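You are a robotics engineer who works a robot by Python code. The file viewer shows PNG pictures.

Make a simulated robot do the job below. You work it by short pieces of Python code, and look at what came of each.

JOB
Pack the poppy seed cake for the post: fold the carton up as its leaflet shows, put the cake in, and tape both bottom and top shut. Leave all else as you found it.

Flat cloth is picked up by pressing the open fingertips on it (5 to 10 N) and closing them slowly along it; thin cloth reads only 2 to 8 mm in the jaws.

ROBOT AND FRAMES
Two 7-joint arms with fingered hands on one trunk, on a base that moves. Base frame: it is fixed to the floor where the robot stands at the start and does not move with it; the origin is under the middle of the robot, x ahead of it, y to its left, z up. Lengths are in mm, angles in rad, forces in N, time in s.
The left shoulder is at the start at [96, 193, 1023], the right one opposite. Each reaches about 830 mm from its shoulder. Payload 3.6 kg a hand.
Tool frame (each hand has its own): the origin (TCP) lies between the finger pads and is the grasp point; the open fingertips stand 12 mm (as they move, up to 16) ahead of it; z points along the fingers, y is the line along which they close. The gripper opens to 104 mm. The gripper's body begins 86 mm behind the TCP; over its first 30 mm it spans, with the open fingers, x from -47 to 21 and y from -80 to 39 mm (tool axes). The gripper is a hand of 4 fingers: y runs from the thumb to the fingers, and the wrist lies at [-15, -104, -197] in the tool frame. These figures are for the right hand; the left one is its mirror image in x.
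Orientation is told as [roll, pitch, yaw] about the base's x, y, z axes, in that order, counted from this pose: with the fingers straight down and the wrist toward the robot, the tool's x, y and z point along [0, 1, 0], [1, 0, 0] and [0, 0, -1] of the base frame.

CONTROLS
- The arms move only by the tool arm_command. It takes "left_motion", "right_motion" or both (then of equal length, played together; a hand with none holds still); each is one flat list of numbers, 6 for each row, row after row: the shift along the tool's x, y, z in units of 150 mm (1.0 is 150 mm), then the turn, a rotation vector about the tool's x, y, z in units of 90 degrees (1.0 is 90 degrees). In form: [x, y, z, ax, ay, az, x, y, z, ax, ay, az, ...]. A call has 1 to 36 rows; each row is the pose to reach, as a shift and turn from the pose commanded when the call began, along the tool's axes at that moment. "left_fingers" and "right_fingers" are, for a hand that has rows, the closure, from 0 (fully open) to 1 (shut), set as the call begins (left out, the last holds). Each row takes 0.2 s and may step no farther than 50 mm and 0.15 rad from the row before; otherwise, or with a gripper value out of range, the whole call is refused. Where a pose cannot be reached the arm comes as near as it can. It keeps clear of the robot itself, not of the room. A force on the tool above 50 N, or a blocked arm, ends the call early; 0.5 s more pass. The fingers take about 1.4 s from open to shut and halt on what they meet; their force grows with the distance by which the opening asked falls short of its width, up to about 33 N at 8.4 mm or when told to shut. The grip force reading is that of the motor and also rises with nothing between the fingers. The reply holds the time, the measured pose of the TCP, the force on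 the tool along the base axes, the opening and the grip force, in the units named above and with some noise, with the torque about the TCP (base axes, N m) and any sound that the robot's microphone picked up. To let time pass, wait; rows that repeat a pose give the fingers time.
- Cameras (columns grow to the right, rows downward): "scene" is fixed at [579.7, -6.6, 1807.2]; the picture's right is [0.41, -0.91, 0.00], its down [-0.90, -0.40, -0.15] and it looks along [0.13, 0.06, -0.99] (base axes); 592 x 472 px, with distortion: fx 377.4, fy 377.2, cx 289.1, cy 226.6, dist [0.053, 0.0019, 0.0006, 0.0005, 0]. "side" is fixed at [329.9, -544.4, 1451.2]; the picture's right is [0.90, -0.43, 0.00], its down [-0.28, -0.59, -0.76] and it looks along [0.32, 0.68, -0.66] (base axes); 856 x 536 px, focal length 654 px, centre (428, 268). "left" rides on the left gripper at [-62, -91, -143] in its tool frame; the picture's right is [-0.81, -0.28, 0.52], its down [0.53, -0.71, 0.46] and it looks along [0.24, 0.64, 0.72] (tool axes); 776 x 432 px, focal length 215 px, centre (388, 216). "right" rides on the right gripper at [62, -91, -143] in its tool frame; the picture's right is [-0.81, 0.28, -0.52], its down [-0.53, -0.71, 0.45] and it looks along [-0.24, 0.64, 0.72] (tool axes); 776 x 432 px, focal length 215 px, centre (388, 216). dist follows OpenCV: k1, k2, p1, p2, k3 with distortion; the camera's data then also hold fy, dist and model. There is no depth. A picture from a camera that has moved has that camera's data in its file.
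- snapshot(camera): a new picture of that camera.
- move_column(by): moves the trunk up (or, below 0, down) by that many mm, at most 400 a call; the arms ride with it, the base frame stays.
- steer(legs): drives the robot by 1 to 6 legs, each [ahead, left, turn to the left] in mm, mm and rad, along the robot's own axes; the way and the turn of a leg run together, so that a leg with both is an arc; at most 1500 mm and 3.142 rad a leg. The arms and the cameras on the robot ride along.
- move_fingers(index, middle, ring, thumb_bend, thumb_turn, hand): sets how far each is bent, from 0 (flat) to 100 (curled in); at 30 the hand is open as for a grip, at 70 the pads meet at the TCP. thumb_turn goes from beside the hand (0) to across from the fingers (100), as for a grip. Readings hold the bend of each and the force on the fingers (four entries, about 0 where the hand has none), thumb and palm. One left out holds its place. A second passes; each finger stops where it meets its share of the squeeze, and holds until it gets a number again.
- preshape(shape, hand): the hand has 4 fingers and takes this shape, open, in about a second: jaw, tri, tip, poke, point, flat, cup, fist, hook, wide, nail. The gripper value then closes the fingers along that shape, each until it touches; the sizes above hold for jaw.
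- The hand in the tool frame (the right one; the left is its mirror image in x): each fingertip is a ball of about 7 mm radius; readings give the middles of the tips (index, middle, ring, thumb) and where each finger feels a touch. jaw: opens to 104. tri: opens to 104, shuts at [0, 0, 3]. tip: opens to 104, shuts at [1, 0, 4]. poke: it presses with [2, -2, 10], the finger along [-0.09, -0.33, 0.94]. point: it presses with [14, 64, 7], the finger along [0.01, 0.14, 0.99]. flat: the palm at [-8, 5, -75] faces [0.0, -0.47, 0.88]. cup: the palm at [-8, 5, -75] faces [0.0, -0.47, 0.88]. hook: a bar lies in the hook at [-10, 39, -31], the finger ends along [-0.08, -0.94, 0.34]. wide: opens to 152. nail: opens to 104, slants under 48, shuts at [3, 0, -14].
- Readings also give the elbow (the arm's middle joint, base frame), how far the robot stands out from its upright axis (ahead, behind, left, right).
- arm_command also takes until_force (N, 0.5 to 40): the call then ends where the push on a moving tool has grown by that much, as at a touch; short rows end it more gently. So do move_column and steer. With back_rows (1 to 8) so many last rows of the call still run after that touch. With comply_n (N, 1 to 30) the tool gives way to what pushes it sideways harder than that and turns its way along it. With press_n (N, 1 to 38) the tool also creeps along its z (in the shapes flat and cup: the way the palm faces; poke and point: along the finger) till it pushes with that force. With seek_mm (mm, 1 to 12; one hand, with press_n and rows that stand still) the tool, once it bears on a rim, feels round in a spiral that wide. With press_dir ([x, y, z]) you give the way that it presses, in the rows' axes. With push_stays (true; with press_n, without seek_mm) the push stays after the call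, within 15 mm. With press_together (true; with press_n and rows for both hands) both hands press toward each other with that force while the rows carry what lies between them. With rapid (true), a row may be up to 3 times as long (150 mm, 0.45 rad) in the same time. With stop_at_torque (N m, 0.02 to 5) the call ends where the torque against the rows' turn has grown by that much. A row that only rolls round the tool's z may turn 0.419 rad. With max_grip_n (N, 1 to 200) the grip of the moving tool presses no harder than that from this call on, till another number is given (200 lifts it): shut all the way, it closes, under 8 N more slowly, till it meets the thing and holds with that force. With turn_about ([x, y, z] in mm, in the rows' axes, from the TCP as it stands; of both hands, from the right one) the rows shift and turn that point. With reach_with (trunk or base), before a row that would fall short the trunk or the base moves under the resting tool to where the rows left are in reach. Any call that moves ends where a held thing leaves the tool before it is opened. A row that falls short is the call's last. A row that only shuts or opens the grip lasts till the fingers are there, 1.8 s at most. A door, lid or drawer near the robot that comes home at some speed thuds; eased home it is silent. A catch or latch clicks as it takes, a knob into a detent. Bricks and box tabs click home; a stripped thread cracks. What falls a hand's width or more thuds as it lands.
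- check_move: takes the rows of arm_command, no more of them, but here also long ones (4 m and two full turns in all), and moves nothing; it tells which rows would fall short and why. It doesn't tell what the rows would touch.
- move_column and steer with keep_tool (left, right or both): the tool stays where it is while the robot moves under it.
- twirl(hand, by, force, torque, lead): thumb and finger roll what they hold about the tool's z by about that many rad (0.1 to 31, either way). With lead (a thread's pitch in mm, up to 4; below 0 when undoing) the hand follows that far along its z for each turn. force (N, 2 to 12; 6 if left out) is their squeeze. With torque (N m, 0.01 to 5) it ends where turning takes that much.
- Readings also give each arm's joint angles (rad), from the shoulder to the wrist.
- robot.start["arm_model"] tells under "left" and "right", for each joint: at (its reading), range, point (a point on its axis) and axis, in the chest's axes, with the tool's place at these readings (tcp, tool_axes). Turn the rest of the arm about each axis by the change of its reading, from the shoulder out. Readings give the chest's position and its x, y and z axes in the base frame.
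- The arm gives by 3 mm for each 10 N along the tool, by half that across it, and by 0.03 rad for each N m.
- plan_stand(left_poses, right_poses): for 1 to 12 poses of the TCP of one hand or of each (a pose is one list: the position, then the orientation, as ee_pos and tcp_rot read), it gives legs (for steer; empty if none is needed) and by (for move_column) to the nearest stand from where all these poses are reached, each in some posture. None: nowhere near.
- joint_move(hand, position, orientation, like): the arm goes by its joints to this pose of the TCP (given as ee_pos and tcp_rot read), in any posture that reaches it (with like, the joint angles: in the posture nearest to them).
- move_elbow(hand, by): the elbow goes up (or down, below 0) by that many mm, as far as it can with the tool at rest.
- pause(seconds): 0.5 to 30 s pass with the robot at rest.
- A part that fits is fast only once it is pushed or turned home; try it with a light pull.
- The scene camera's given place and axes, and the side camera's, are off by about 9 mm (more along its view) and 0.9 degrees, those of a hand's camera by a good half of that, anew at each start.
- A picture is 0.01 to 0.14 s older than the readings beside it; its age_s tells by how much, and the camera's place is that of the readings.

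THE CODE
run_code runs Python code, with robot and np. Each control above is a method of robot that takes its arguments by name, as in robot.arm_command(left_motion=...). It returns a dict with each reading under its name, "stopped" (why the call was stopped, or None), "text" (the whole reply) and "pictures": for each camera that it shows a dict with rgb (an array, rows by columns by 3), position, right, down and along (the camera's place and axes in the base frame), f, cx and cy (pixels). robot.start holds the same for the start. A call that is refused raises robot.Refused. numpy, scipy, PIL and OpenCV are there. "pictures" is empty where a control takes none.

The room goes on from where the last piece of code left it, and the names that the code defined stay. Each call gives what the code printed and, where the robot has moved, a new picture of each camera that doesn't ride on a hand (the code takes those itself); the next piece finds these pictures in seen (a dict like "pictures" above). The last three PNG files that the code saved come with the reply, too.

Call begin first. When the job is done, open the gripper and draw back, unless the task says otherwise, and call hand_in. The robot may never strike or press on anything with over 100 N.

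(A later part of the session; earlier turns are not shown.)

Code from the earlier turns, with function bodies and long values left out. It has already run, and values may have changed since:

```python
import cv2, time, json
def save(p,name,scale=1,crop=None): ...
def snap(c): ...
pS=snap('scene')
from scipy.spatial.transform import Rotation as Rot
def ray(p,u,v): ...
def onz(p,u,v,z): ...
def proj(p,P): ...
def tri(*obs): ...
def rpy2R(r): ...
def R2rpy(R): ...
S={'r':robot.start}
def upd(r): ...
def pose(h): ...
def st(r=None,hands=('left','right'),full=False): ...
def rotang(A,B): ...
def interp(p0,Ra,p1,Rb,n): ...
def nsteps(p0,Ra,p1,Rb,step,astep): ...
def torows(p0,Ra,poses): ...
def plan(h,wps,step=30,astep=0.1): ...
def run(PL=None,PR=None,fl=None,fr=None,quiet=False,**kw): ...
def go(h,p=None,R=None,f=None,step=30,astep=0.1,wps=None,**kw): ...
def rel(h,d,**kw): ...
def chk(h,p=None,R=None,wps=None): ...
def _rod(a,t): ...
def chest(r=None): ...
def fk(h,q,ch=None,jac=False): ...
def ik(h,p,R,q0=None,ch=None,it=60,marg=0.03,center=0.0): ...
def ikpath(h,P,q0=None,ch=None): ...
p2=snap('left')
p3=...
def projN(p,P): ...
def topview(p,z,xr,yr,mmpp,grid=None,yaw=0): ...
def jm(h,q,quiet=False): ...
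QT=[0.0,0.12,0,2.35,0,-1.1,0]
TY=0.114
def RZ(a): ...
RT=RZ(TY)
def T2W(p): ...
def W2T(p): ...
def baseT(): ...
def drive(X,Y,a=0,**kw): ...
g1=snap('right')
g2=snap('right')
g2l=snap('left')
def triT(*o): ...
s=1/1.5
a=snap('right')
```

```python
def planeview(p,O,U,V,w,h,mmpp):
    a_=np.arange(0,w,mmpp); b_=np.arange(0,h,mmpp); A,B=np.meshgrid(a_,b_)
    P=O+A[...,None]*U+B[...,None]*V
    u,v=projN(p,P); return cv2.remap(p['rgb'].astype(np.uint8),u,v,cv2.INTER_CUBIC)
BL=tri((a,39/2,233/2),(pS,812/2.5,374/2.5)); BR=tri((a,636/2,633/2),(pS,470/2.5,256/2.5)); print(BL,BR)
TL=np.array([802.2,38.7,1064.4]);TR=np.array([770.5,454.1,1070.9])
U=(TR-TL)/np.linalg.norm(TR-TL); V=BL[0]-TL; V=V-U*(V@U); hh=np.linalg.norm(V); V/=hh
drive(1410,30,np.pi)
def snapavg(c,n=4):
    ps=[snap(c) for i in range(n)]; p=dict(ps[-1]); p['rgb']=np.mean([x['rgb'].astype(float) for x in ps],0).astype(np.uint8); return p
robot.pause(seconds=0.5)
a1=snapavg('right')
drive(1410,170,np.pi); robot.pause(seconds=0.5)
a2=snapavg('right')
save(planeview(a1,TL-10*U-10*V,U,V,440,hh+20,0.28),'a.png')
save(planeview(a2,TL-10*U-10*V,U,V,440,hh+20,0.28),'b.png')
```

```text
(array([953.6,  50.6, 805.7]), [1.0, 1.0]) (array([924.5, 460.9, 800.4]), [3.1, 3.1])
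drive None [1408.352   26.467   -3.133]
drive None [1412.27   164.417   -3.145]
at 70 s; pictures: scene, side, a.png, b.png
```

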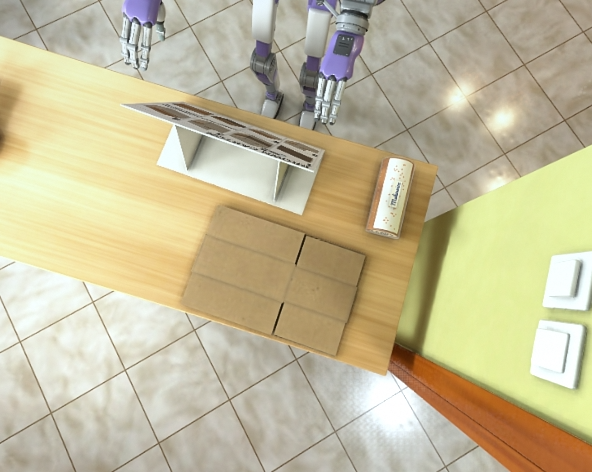

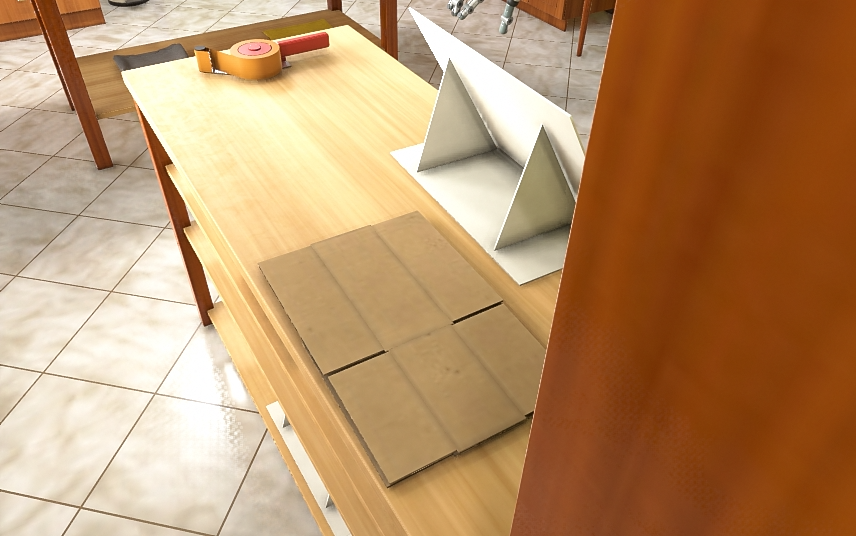

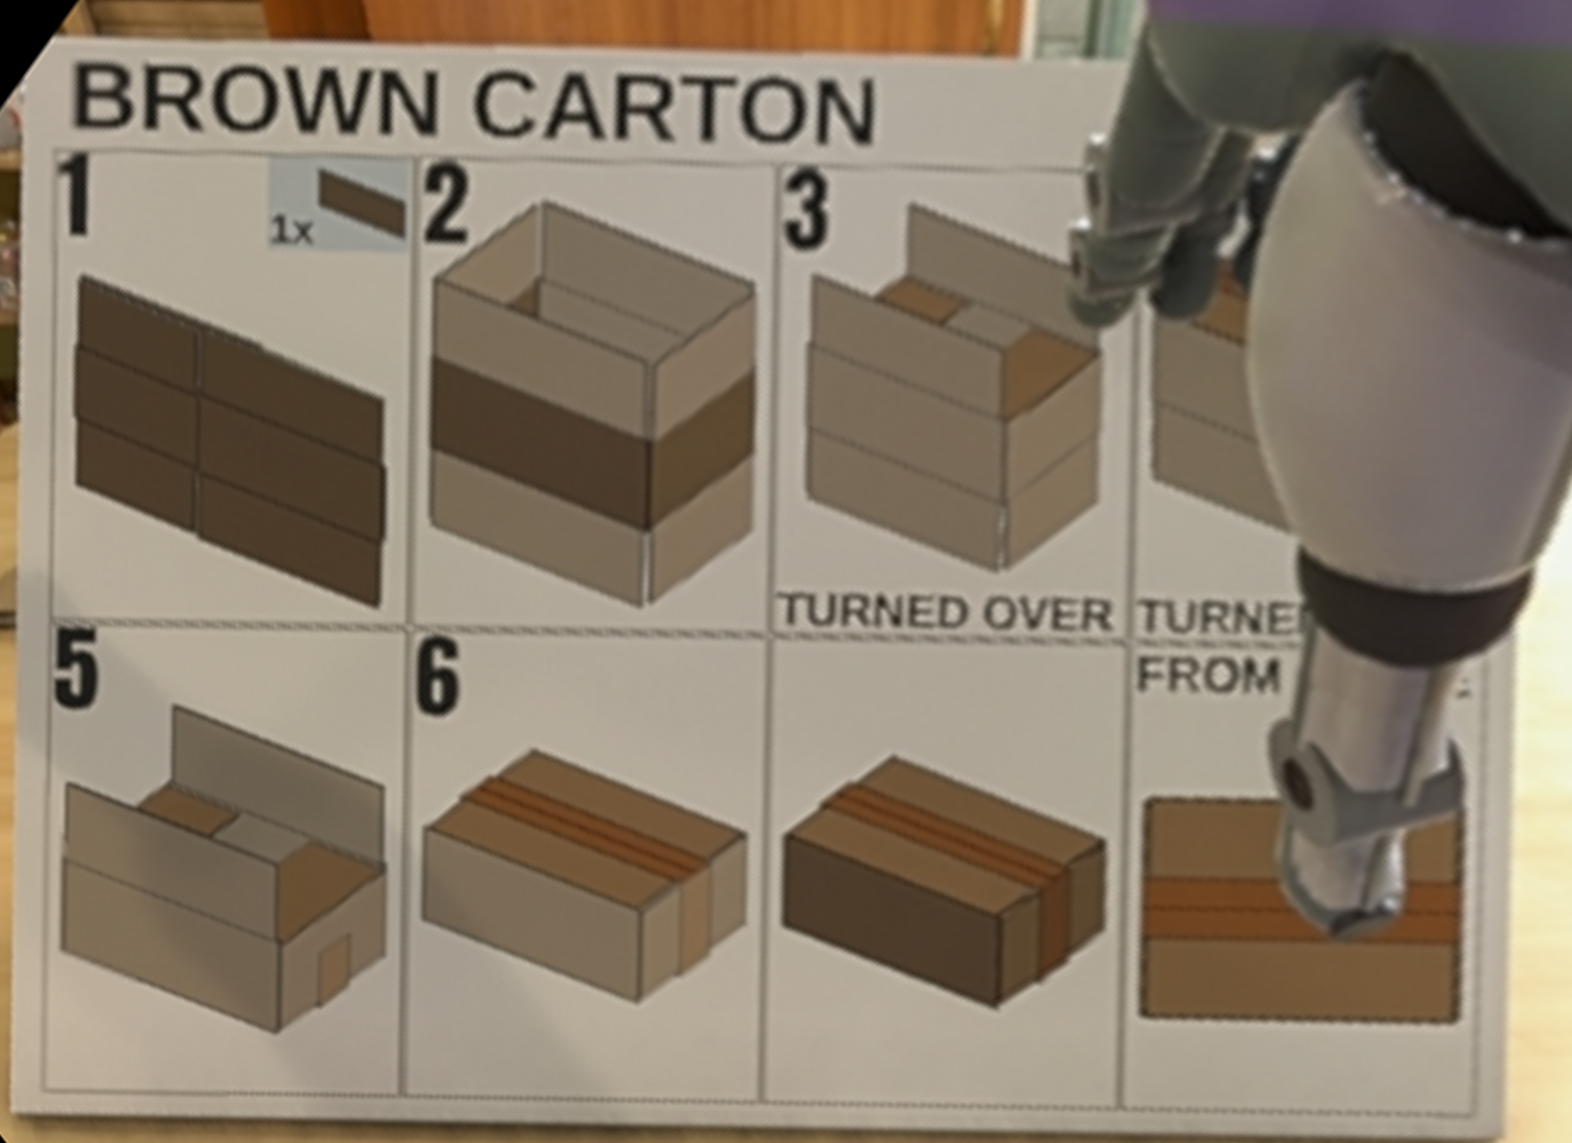

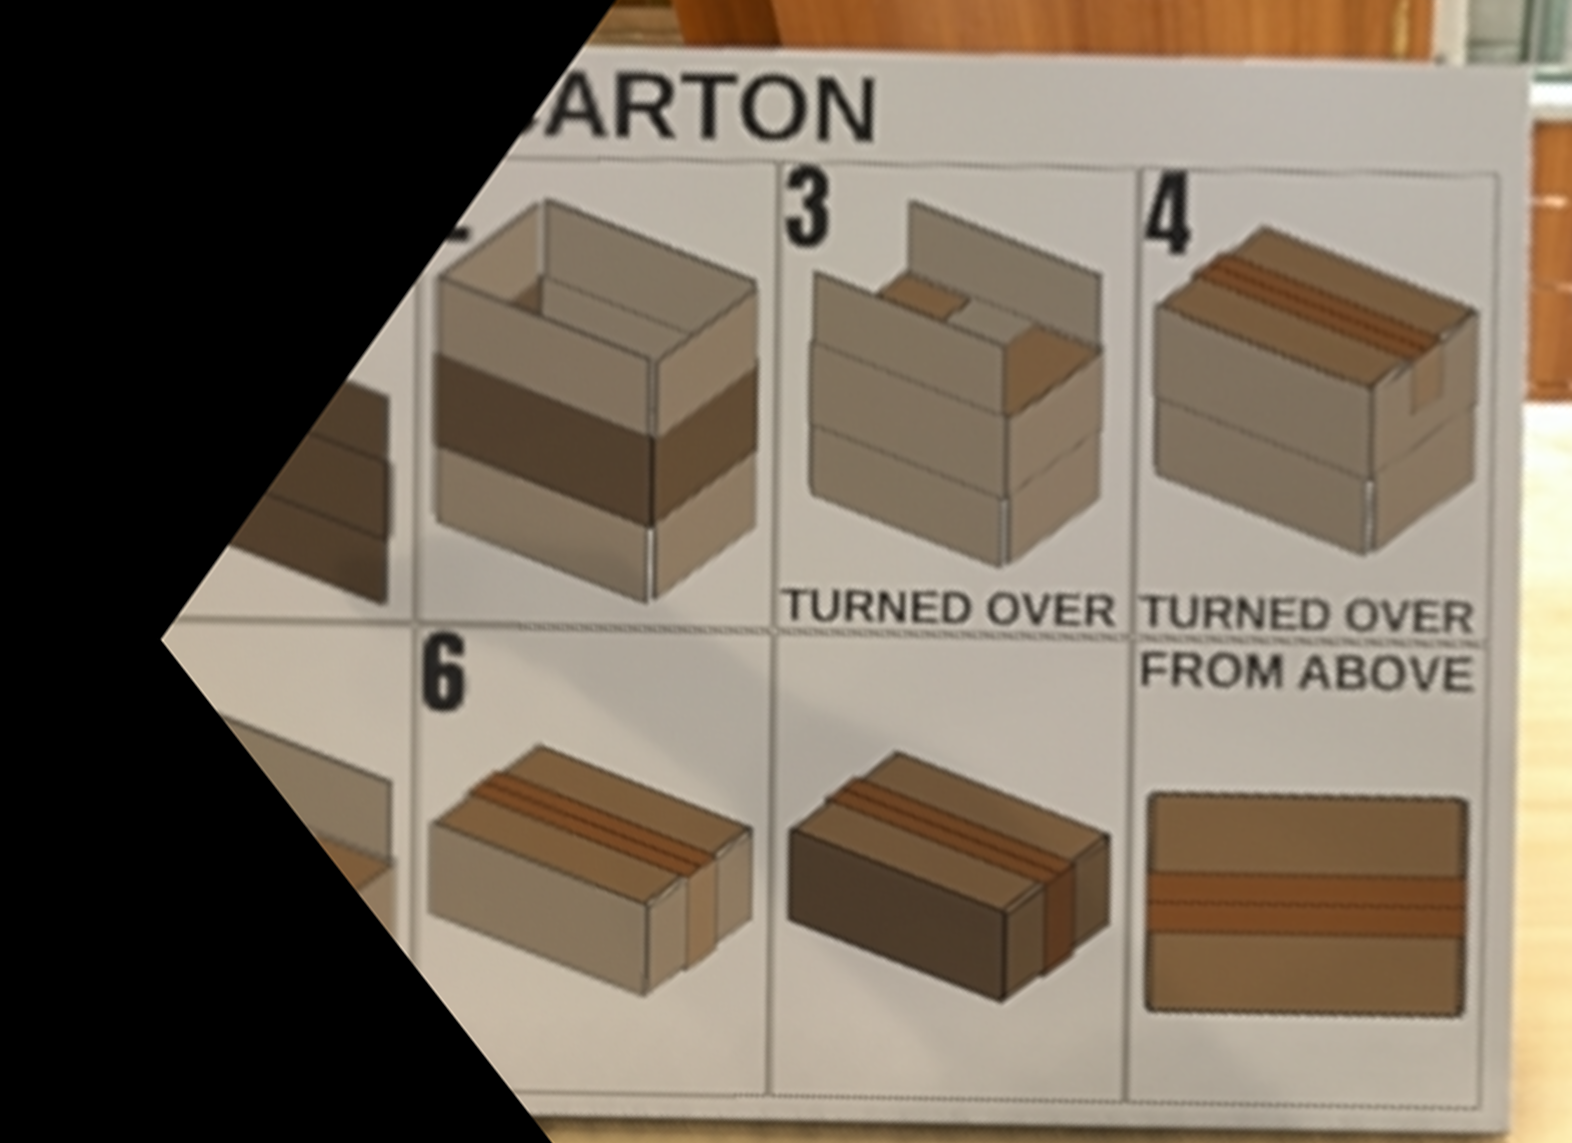

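```python
CAM={'right':dict(p=np.array([62,-91,-143.]),R=np.array([[-0.81,0.28,-0.52],[-0.53,-0.71,0.45],[-0.24,0.64,0.72]]).T),
     'left':dict(p=np.array([-62,-91,-143.]),R=np.array([[-0.81,-0.28,0.52],[0.53,-0.71,0.46],[0.24,0.64,0.72]]).T)}
for h in CAM: CAM[h]['R']=Rot.from_matrix(CAM[h]['R']).as_matrix()
def vcam(p,target,f=900,w=1000,h=750,up=(0,0,1)):
    al=np.array(target,float)-p['position']; al/=np.linalg.norm(al)
    ri=np.cross(al,up); ri/=np.linalg.norm(ri); dn=np.cross(al,ri)
    U_,V_=np.meshgrid(np.arange(w)-w/2,np.arange(h)-h/2)
    P=p['position']+500*(al+U_[...,None]*ri/f+V_[...,None]*dn/f)
    u,v=projN(p,P); im=cv2.remap(p['rgb'].astype(np.uint8),u,v,cv2.INTER_CUBIC)
    return dict(rgb=im,position=np.array(p['position']),right=ri,down=dn,along=al,f=f,cx=w/2,cy=h/2)
def lookposes(h,campos,target,px=None):
    px=px or ((230,200) if h=='right' else (546,200))
    c=CAM[h]; d=c['R']@np.array([(px[0]-388)/215.3,(px[1]-216)/215.3,1]); d/=np.linalg.norm(d)
    al=np.array(target,float)-campos; al/=np.linalg.norm(al)
    Rb=Rot.align_vectors([al],[d])[0].as_matrix(); out=[]
    for a_ in np.arange(0,2*np.pi,0.15):
        R=_rod(al,a_)@Rb; p=campos-R@c['p']
        q,e,ea,pts=ik(h,p,R,it=40)
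        if e<1 and ea<0.01: out.append((rotang(R,pose(h)[1]),p,R,q,pts))
    out.sort(key=lambda x:x[0]); return out
drive(1480,760,np.pi)
drive(1340,760,np.pi)
robot.pause(seconds=0.5)
G=T2W([660,860,840])
ga=snapavg('right'); v1=vcam(ga,G,1500,1200,800); save(v1,'a.png')
print(W2T(ga['position']))
```

```text
drive None [1474.68   760.487   -3.14 ]
drive None [1341.356  760.855   -3.135]
[1061.702  894.132 1091.4  ]
at 78 s; pictures: scene, side, a.png
```

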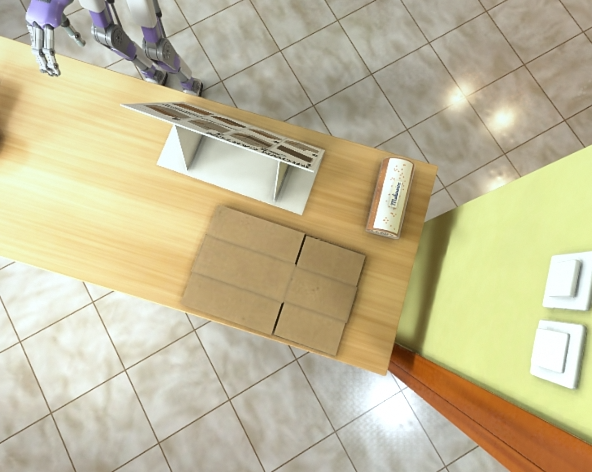

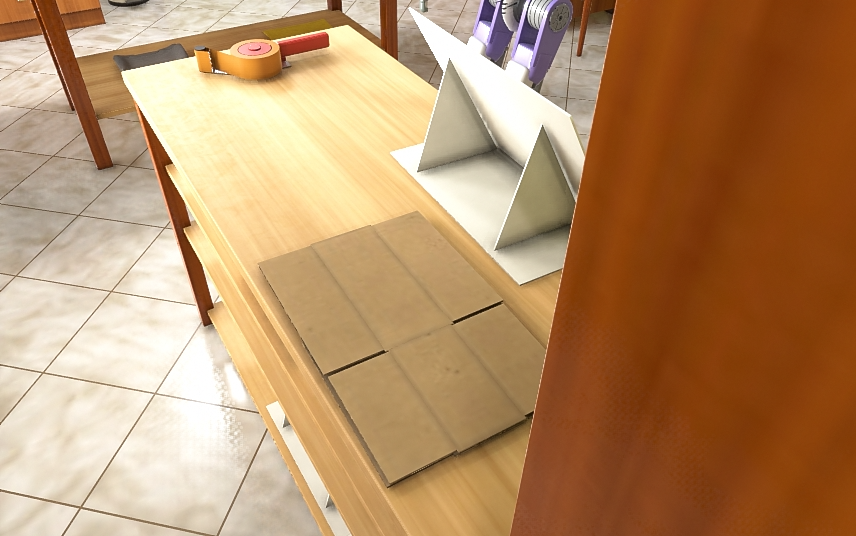

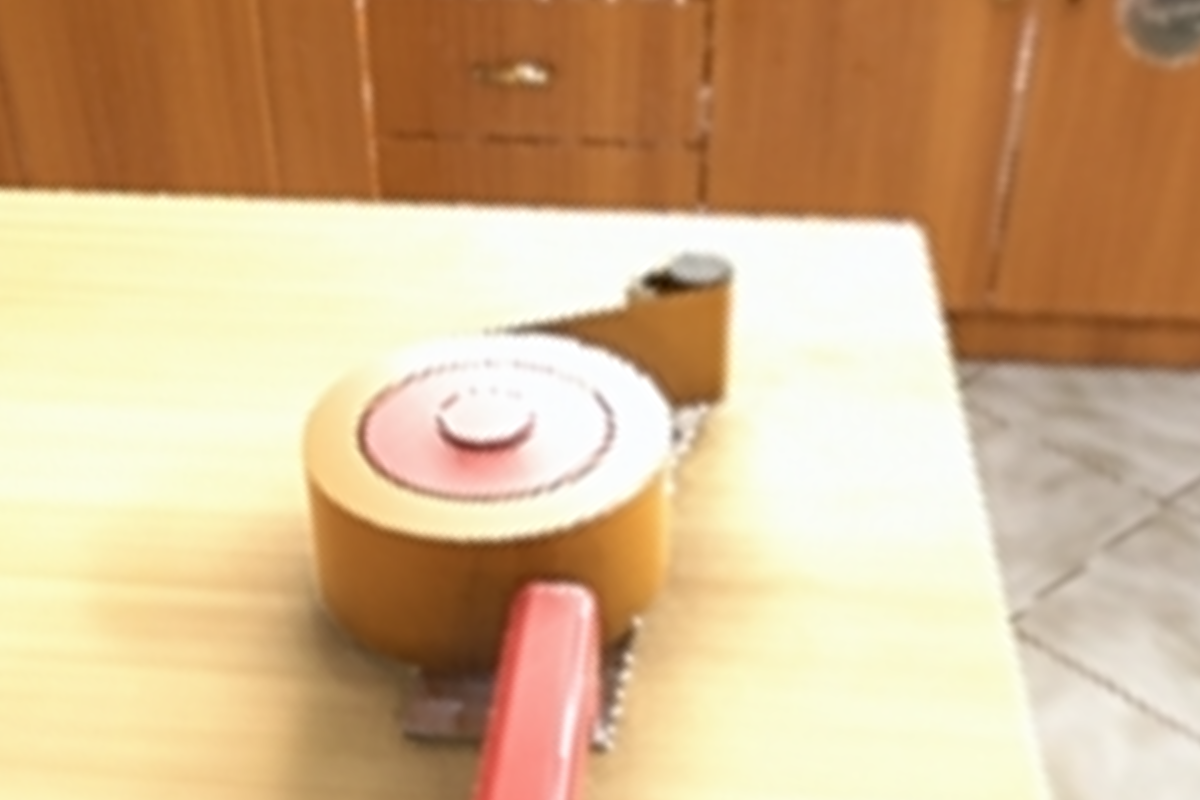

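```python
drive(1500,760,np.pi)
drive(1500,1400,np.pi)
drive(1500,1400,-np.pi/2)
drive(780,1380,-np.pi/2)
st(full=True)
for cp in ([600,900,1030],[560,1010,960],[640,860,1050]):
    o=lookposes('right',T2W(cp),T2W([580,860,830]))
    print(cp,len(o))
    for x in o[:2]: print('  ',x[0],W2T(x[1]),R2rpy(x[2]),x[3])
```

```text
drive None [1501.894  758.176   -3.144]
drive None [1500.153 1397.021   -3.15 ]
drive None [1497.071 1399.991   -1.571]
drive None [ 785.066 1388.71    -1.579]
t 96.7 stopped: None base [622.0, 1469.0, -1.465] trunk [-530.0, 7.0]
  left [872.0, 1069.0, 1009.4] [0.132, -0.451, -1.542] F [0.1, -0.1, -0.6] M [0.01, 0.0, -0.04] gap 103.4 g 0.0 ff [0.0, 0.0, 0.0, 0.0, 0.1, 0.0]
     q [0.0, 0.134, -0.002, 2.354, 0.005, -1.103, 0.01] elbow [854.8, 1497.6, 996.6] tips [[-6.5, 58.9, 2.7], [10.8, 58.9, 4.3], [27.6, 60.3, 0.1], [0.5, -58.8, 2.3]] [30.0, 30.0, 30.0, 30.0, 97.0]
  right [462.6, 1025.3, 1009.5] [-0.128, -0.447, -1.392] F [0.6, -0.2, -0.3] M [-0.03, -0.02, -0.03] gap 103.6 g 0.0 ff [0.0, 0.0, 0.1, 0.1, 0.1, 0.0]
     q [0.002, 0.124, 0.0, 2.349, 0.005, -1.103, 0.005] elbow [393.3, 1447.8, 996.7] tips [[5.8, 58.5, 2.5], [-11.3, 59.2, 3.6], [-28.3, 59.5, 0.5], [-0.3, -59.4, 1.9]] [30.0, 30.0, 30.0, 30.0, 97.0]
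[600, 900, 1030] 39
   0.7388633413750477 [479.753 836.483 911.34 ] [-0.448  0.208 -1.494] [ 0.737  0.178 -0.144  1.267 -0.176 -1.4   -0.098]
   0.7522765437529202 [486.752 821.083 913.72 ] [-0.477  0.224 -1.354] [ 0.772  0.204 -0.208  1.224 -0.098 -1.351 -0.199]
[560, 1010, 960] 42
   0.16747990016299136 [468.362 869.626 893.13 ] [-0.297 -0.452 -1.387] [ 0.183  0.222  0.07   1.684 -0.001 -0.612 -0.053]
   0.1709275202761154 [463.392 879.946 880.458] [-0.173 -0.436 -1.539] [ 0.171  0.167  0.129  1.68  -0.014 -0.638  0.022]
[640, 860, 1050] 29
   0.9919406542712094 [496.243 833.421 944.163] [-0.633  0.363 -1.675] [ 0.949  0.071 -0.217  0.992 -0.385 -1.585 -0.028]
   0.994137385489274 [501.275 817.155 942.791] [-0.639  0.402 -1.533] [ 0.993  0.086 -0.278  0.918 -0.298 -1.519 -0.126]
at 97 s; pictures: scene, side
```

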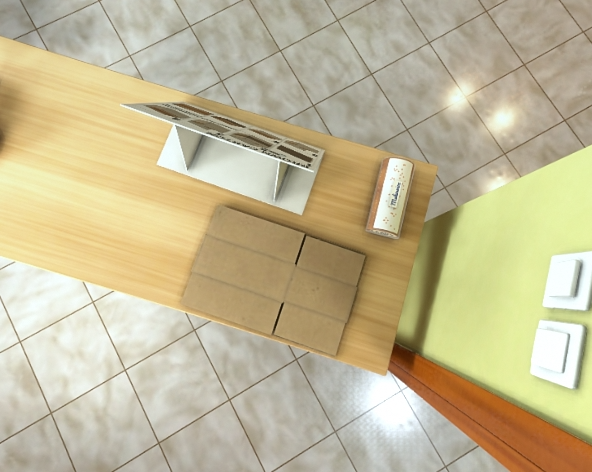

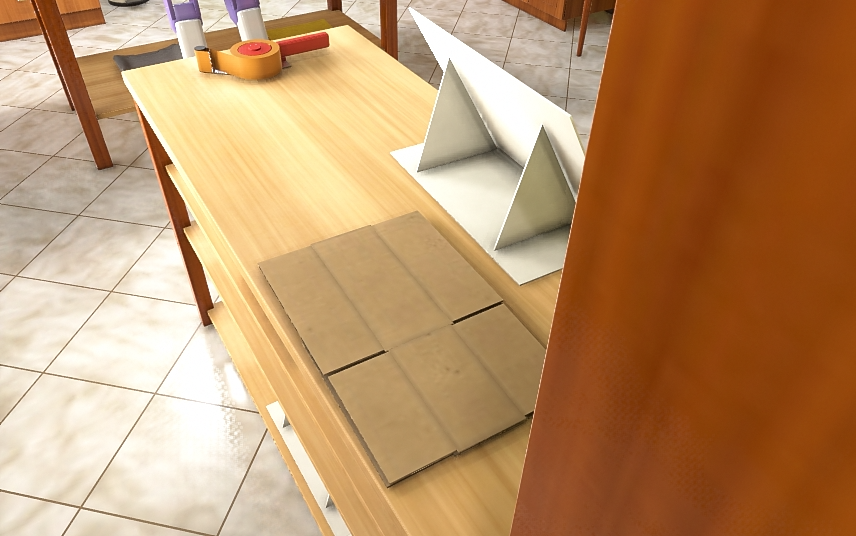

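```python
def look(h,cp,tg,px=None,n=3,k=0,do=True):
    o=lookposes(h,T2W(cp),T2W(tg),px)
    _,p,R,q,pts=o[k]
    tips=np.array(S['r'][h+'_fingertips'])@R.T+p
    print('tips T',np.array([W2T(t) for t in tips]).round().tolist())
    if not do: return
    go(h,p,R,quiet=True); robot.pause(seconds=0.5)
    return snapavg(h,n)
gb=look('right',[680,900,1080],[670,870,830])
save(topview(gb,855,(480,900),(740,1000),0.35,50,TY),'a.png')
gc=look('right',[560,900,1030],[560,880,830])
save(topview(gc,855,(480,720),(780,980),0.22,50,TY),'b.png')
save(gc,'c.png',2)
```

```text
tips T [[571.0, 791.0, 929.0], [554.0, 789.0, 934.0], [540.0, 786.0, 943.0], [567.0, 903.0, 965.0]]
tips T [[454.0, 797.0, 872.0], [437.0, 796.0, 877.0], [422.0, 794.0, 885.0], [453.0, 909.0, 911.0]]
at 101 s; pictures: scene, side, a.png, b.png, c.png
```

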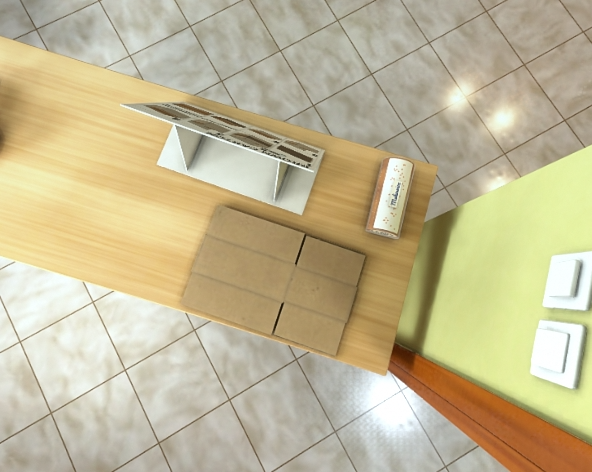

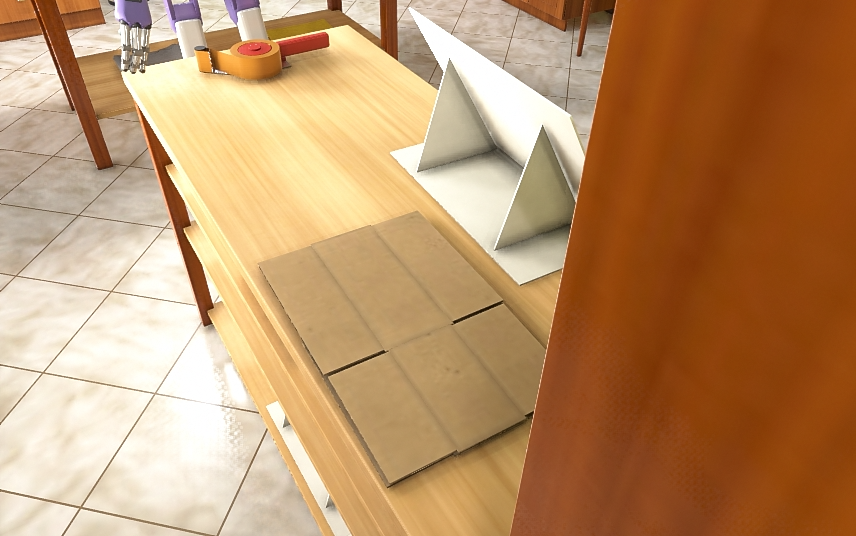

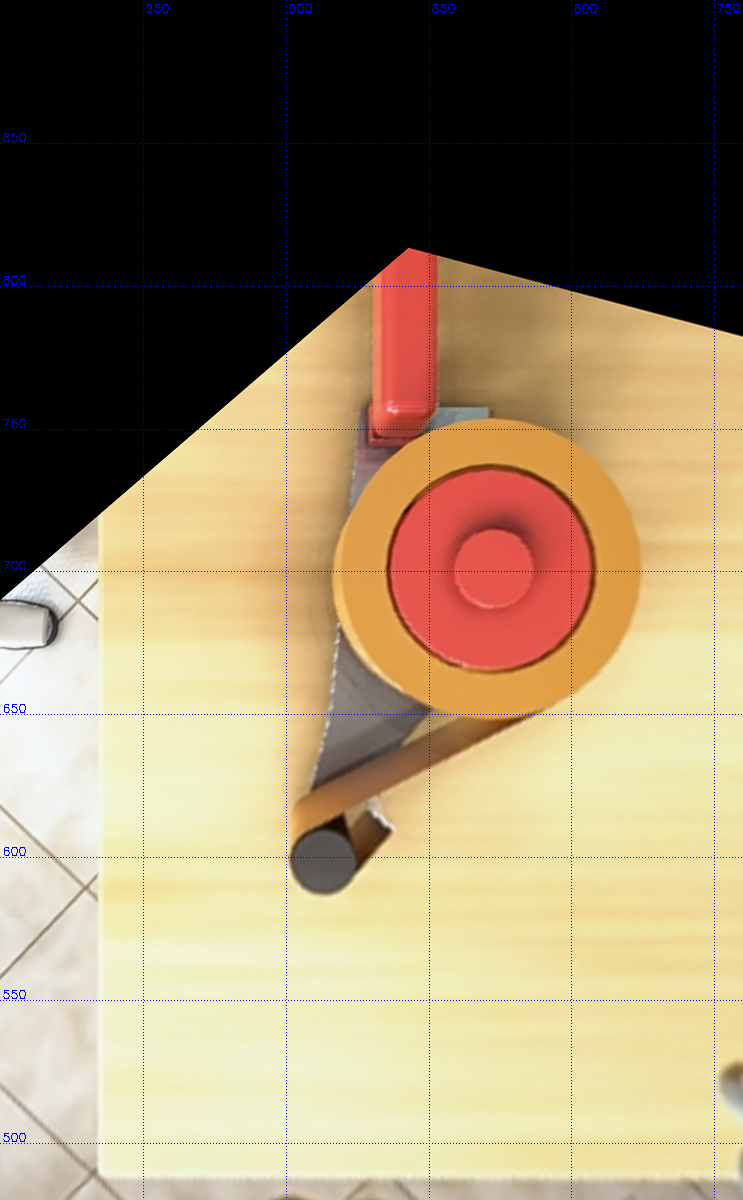

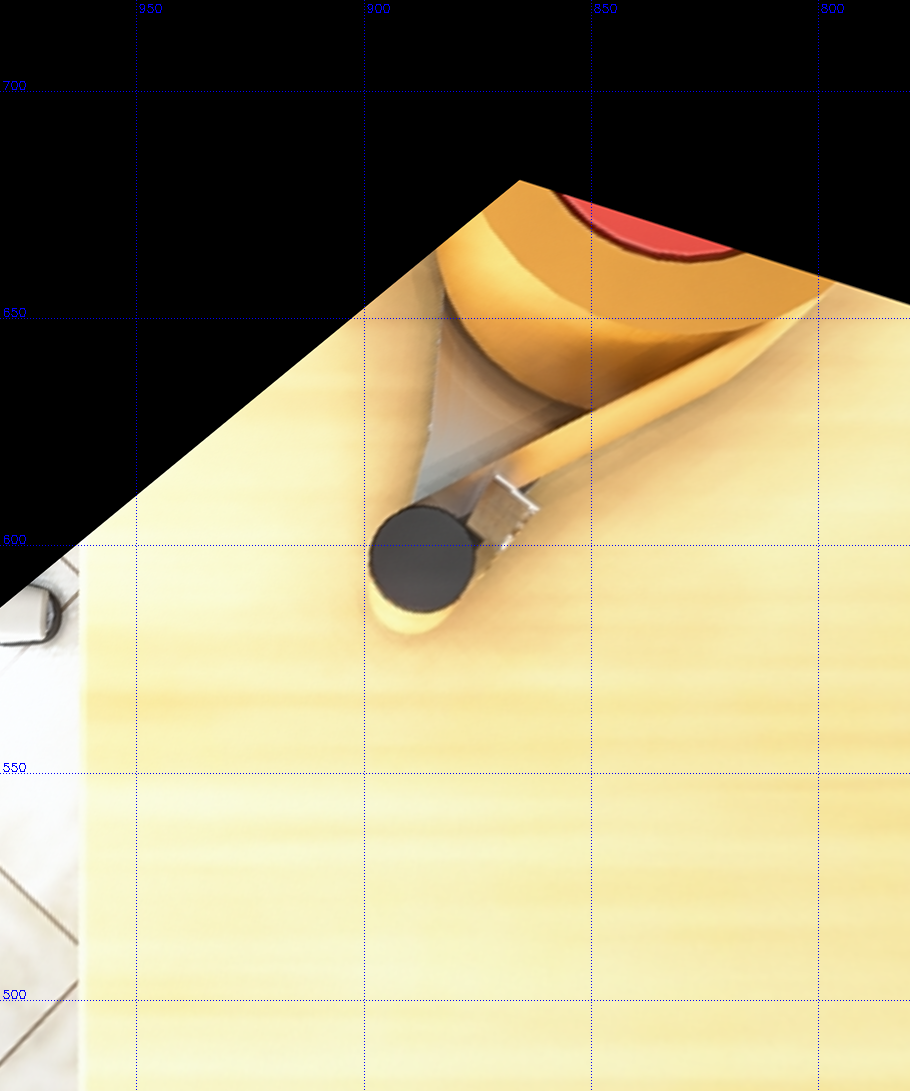

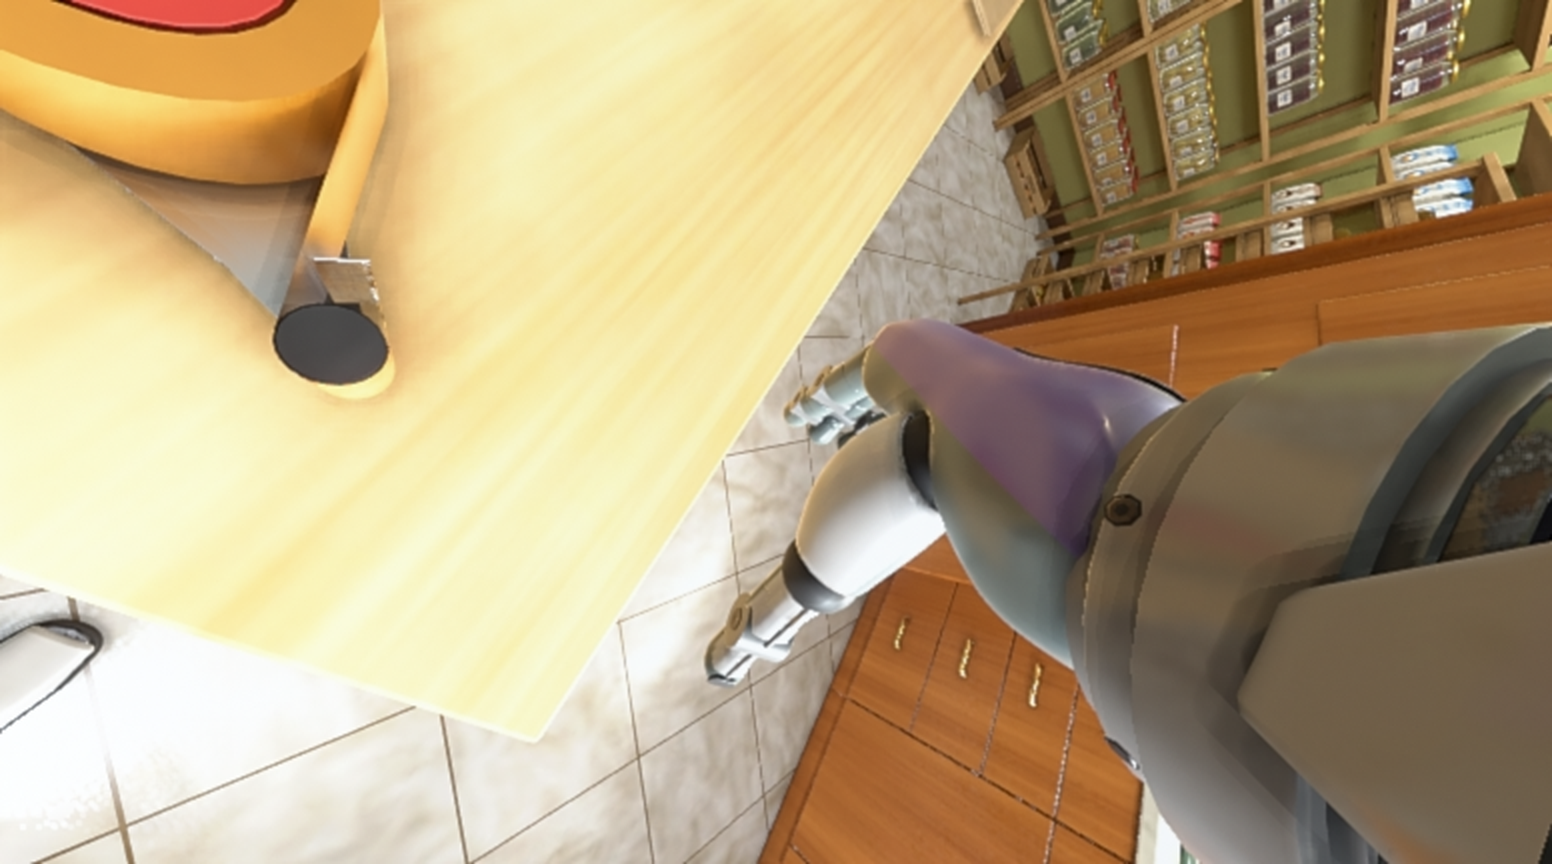

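```python
rel('right',[0,0,80],quiet=True)
gd=look('right',[790,880,1120],[790,860,830],px=(250,260))
save(topview(gd,855,(560,920),(740,1000),0.35,50,TY),'a.png')
ge=look('right',[700,1120,950],[720,870,830],px=(260,260))
ve=vcam(ge,T2W([730,870,835]),900,1400,600); save(ve,'b.png')
```

```text
tips T [[723.0, 754.0, 958.0], [706.0, 752.0, 959.0], [690.0, 749.0, 964.0], [707.0, 869.0, 982.0]]
tips T [[650.0, 911.0, 972.0], [633.0, 909.0, 974.0], [616.0, 911.0, 979.0], [632.0, 989.0, 886.0]]
at 108 s; pictures: scene, side, a.png, b.png
```

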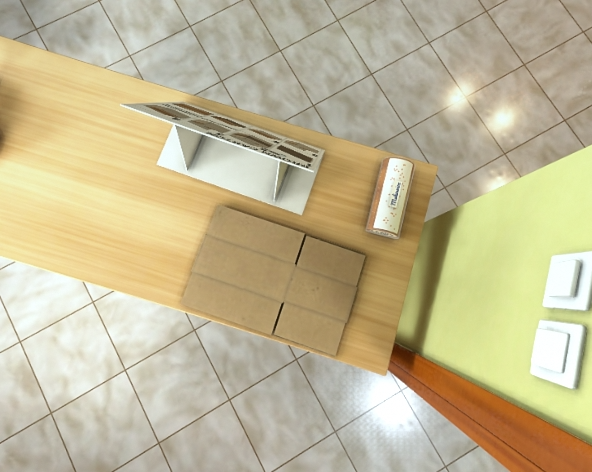

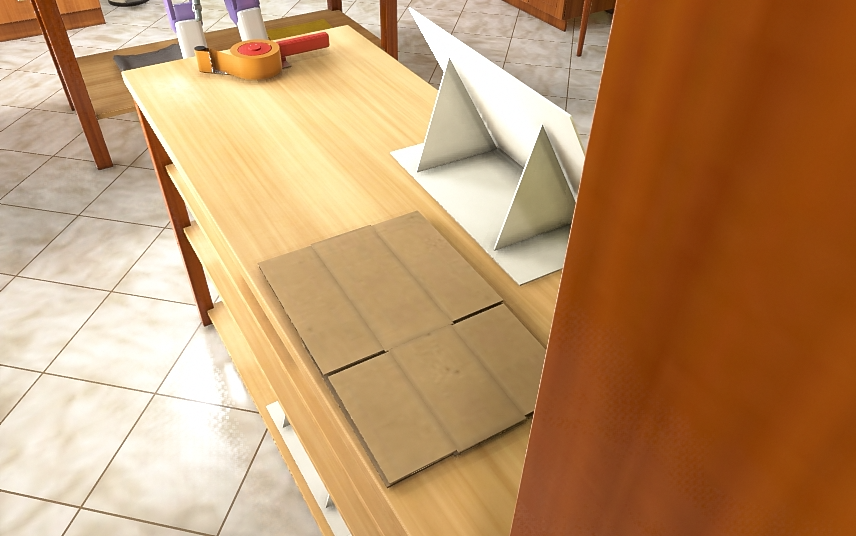

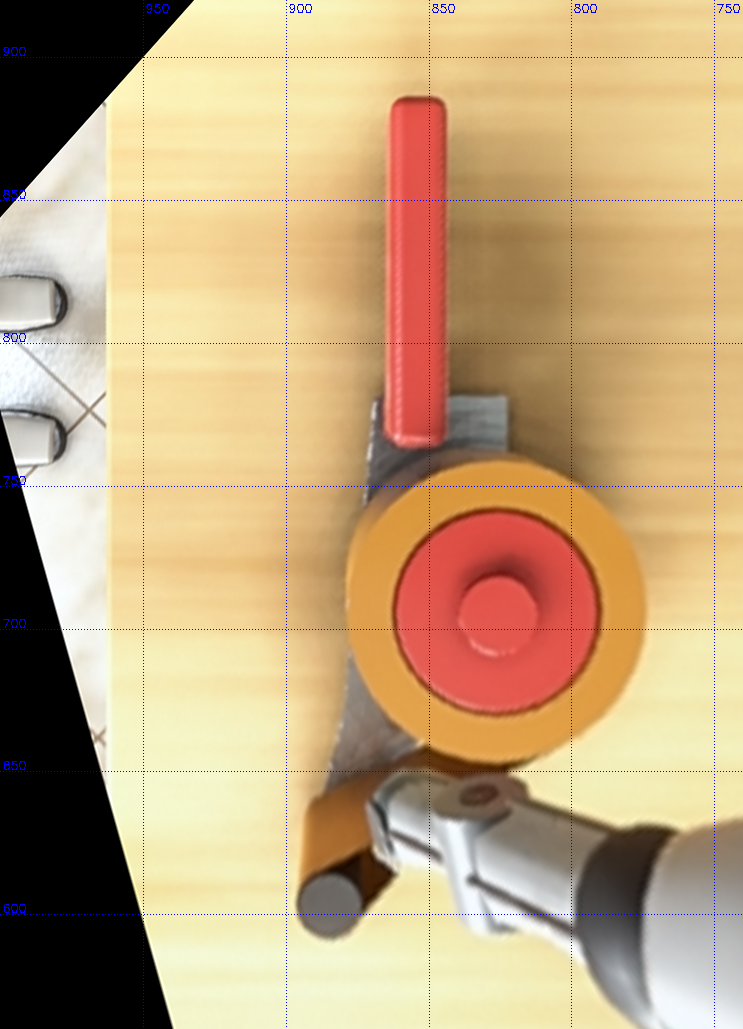

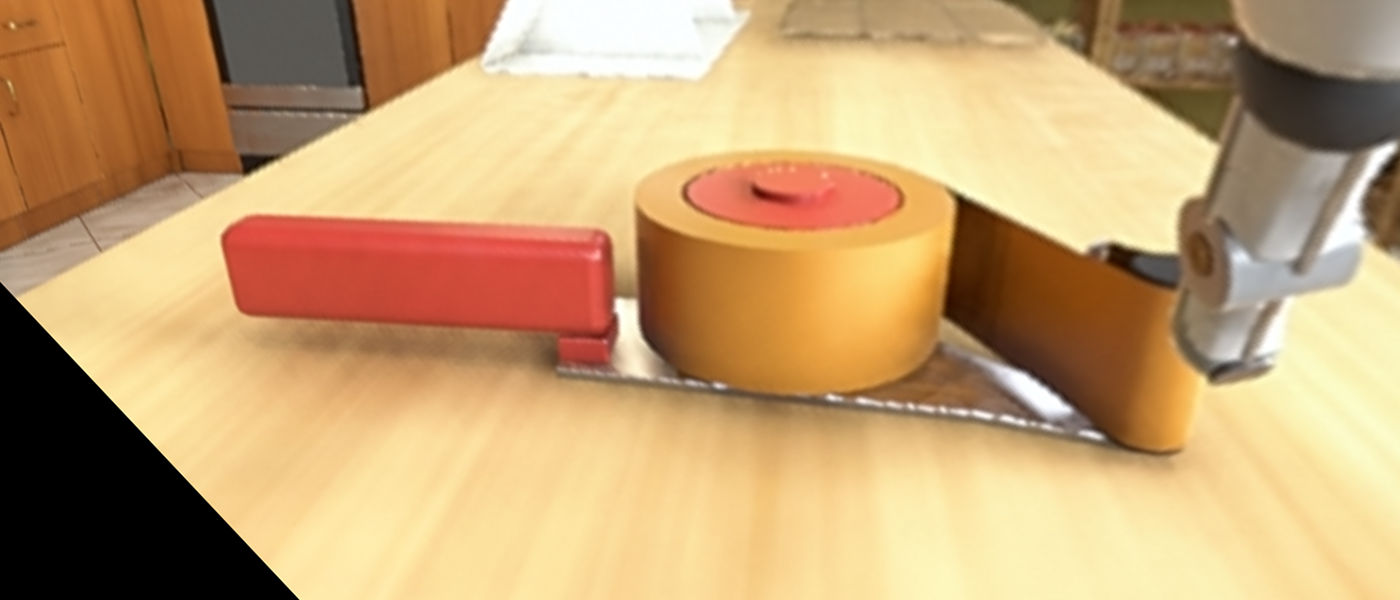

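```python
def RTy(yaw,pitch=0,roll=0): return rpy2R([roll,pitch,yaw+TY])
def goT(h,p=None,R=None,**kw): return go(h,None if p is None else T2W(p),R,**kw)
def pT(h): return W2T(pose(h)[0])
def tipsT(h):
    p,R=pose(h); return np.array([W2T(R@np.array(t)+p) for t in S['r'][h+'_fingertips']])
go('right',wps=[(T2W([560,940,980]),None),(T2W([490,870,930]),RTy(-np.pi/2))])
goT('right',[490,870,850])
r=rel('right',[0,0,-50],step=5,until_force=3)
print(tipsT('right'))
r=upd(robot.pause(seconds=0.5)); st(r,['right']);print(tipsT('right'))
rel('right',[0,0,100])
```

```text
t 111.1 stopped: None base [622.2, 1469.0, -1.465] trunk [-530.0, 7.0]
  right [386.6, 919.9, 930.7] [-0.003, 0.003, -1.456] F [0.8, 0.1, -0.5] M [0.01, 0.04, 0.03] gap 103.6 g 0.2 ff [0.1, 0.0, 0.0, 0.0, 0.0, 0.1]
   right joints allow a turn about the tool's z of : [2.269, -1.571]
t 112.2 stopped: None base [622.2, 1469.0, -1.465] trunk [-530.0, 7.0]
  right [387.8, 919.9, 850.6] [-0.003, 0.005, -1.456] F [0.3, 0.3, -0.2] M [-0.04, 0.02, 0.0] gap 103.6 g 0.0 ff [0.0, 0.1, 0.0, 0.0, 0.0, 0.0]
   right joints allow a turn about the tool's z of : [1.92, -1.222]
t 114.5 stopped: stopped in row 9 (right hand): the force on the tool changed by as much as was asked; the commanded pose now lies on the row's line, as far along as the tool got base [622.2, 1469.0, -1.465] trunk [-529.0, 7.0]
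  right [388.0, 921.0, 812.0] [-0.003, 0.001, -1.458] F [0.2, 0.2, 0.8] M [-0.04, 0.02, 0.01] gap 103.6 g 0.0 ff [0.0, 0.8, 0.1, 0.1, 0.0, 0.1]
   right_touch : [None, [-6.6, 61.6, 12.3], None, None]
   right joints allow a turn about the tool's z of : [1.745, -0.349]
   stopped in row 9 (right hand) : the force on the tool changed by as much as was asked; the commanded pose now lies on the row's line, as far along as the tool got
[[495.97  812.381 809.424]
 [478.866 811.703 808.375]
 [461.875 811.42  811.525]
 [490.014 930.288 810.16 ]]
t 115.0 stopped: None base [622.2, 1469.0, -1.465] trunk [-529.0, 7.0]
  right [388.1, 921.1, 812.0] [-0.003, 0.003, -1.458] F [-0.1, 0.5, 1.3] M [-0.06, 0.02, -0.05] gap 103.6 g 0.0 ff [0.0, 0.7, 0.1, 0.1, 0.0, 0.1]
   left_mean force : [0.1, 0.15, 0.26]
   right_mean force : [-0.71, -0.18, 0.9]
   right_touch : [None, [-8.0, 62.4, 12.5], None, None]
[[496.081 812.474 809.307]
 [478.977 811.798 808.256]
 [461.986 811.509 811.406]
 [490.125 930.379 810.279]]
t 116.3 stopped: None base [622.2, 1469.0, -1.465] trunk [-529.0, 7.0]
  right [388.3, 919.3, 914.0] [-0.003, 0.003, -1.458] F [-0.1, 1.0, -0.2] M [0.02, -0.02, 0.03] gap 103.7 g 0.1 ff [0.1, 0.1, 0.0, 0.1, 0.0, 0.1]
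   right joints allow a turn about the tool's z of : [2.269, -1.571]
at 116 s; pictures: scene, side
```

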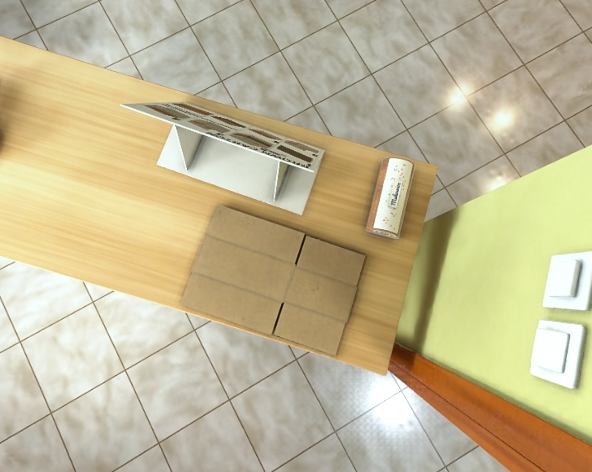

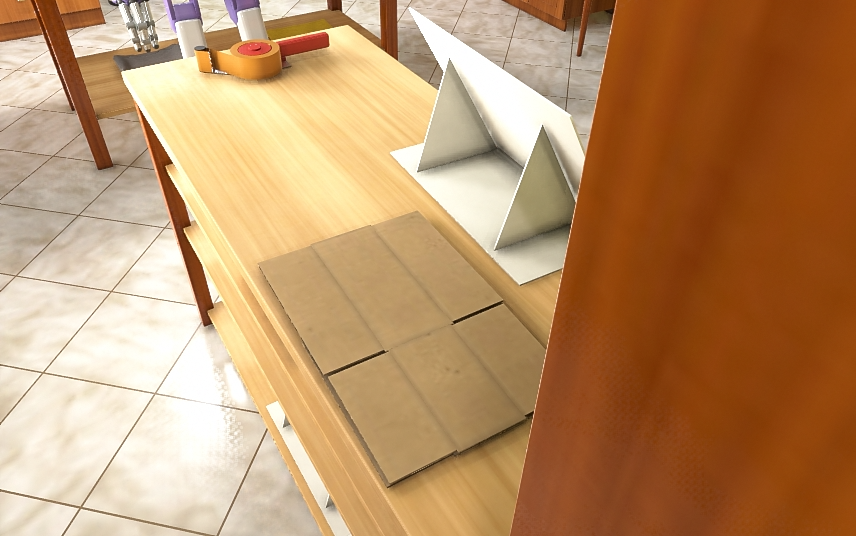

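```python
ZT=800.
_st=st
def st(r=None,hands=('left','right'),full=False):
    r=r or S['r']
    sp=r.get('stopped')
    print('t',r.get('time'),('STOP: '+sp[:150]) if sp else '','baseT',baseT().round(2),'trunk',r.get('trunk travel left (down, up)'))
    for h in hands:
        rp=np.array(R2rpy(RT.T@rpy2R(r[h+'_tcp_rot'])))
        print(' ',h[0].upper(),'pT',W2T(r[h+'_ee_pos']).round(1),'rpyT',rp.round(3),'F',W2T(r.get(h+'_mean force',r[h+'_force'])).round(1),'M',W2T(r[h+'_moment']).round(2),'gap',r[h+'_finger_gap'],'g',r[h+'_gripper_force'],'ff',r[h+'_finger forces'])
        if full: print('     q',r[h+'_joint angles'],'elbowT',W2T(r[h+'_elbow']).round(),'tips',r[h+'_fingertips'],r[h+'_bend'])
    known=set(robot.start.keys())
    for k in r:
        if k not in known and 'joints allow' not in k and 'mean force' not in k and not k.startswith('stopped'): print('  ',k,':',r[k])
rel('right',[0,0,90],quiet=True)
jm('right',QT)
drive(700,1420,-np.pi/2)
drive(-100,1420,-np.pi/2)
drive(-100,1300,0)
drive(-60,60,0)
drive(50,60,0)
st(full=True)
```

```text
t 119.5  baseT [ 785.17 1388.7    -1.58] trunk [-529.0, 7.0]
  R pT [ 576.1  966.4 1010.5] rpyT [-0.128 -0.451 -1.501] F [-0.5 -0.2  0. ] M [-0.01  0.02  0.02] gap 103.7 g 0.1 ff [0.1, 0.0, 0.0, 0.1, 0.1, 0.1]
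     q [0.002, 0.136, -0.005, 2.356, 0.005, -1.107, 0.016] elbowT [ 551. 1398.  999.] tips [[5.8, 58.5, 2.5], [-11.3, 59.2, 3.6], [-28.3, 59.5, 0.5], [-0.3, -59.4, 1.9]] [30.0, 30.0, 30.0, 30.0, 97.0]
drive None [ 698.178 1418.387   -1.572]
drive None [ -92.529 1421.251   -1.572]
drive None [-104.522 1298.921    0.   ]
drive None [-49.879  63.687   0.012]
drive None [53.647 62.403 -0.003]
t 146.6  baseT [53.65 62.4  -0.  ] trunk [-529.0, 7.0]
  L pT [ 473.7  264.9 1010.8] rpyT [ 0.132 -0.452 -0.079] F [-0.1  0.3  0. ] M [0.01 0.03 0.02] gap 103.4 g 0.1 ff [0.0, 0.1, 0.0, 0.0, 0.1, 0.0]
     q [0.002, 0.134, -0.002, 2.356, 0.005, -1.105, 0.01] elbowT [ 41. 293. 997.] tips [[-6.5, 58.9, 2.7], [10.8, 58.9, 4.3], [27.6, 60.3, 0.1], [0.5, -58.8, 2.3]] [30.0, 30.0, 30.0, 30.0, 97.0]
  R pT [ 473.4 -145.7 1010.4] rpyT [-0.13  -0.449  0.077] F [-0.1  0.5  0.6] M [-0.03  0.02  0.02] gap 103.7 g 0.0 ff [0.0, 0.1, 0.0, 0.0, 0.0, 0.0]
     q [0.005, 0.138, -0.005, 2.354, 0.007, -1.108, 0.016] elbowT [  43. -176.  998.] tips [[5.8, 58.5, 2.5], [-11.3, 59.2, 3.6], [-28.3, 59.5, 0.5], [-0.3, -59.4, 1.9]] [30.0, 30.0, 30.0, 30.0, 97.0]
at 147 s; pictures: scene, side
```

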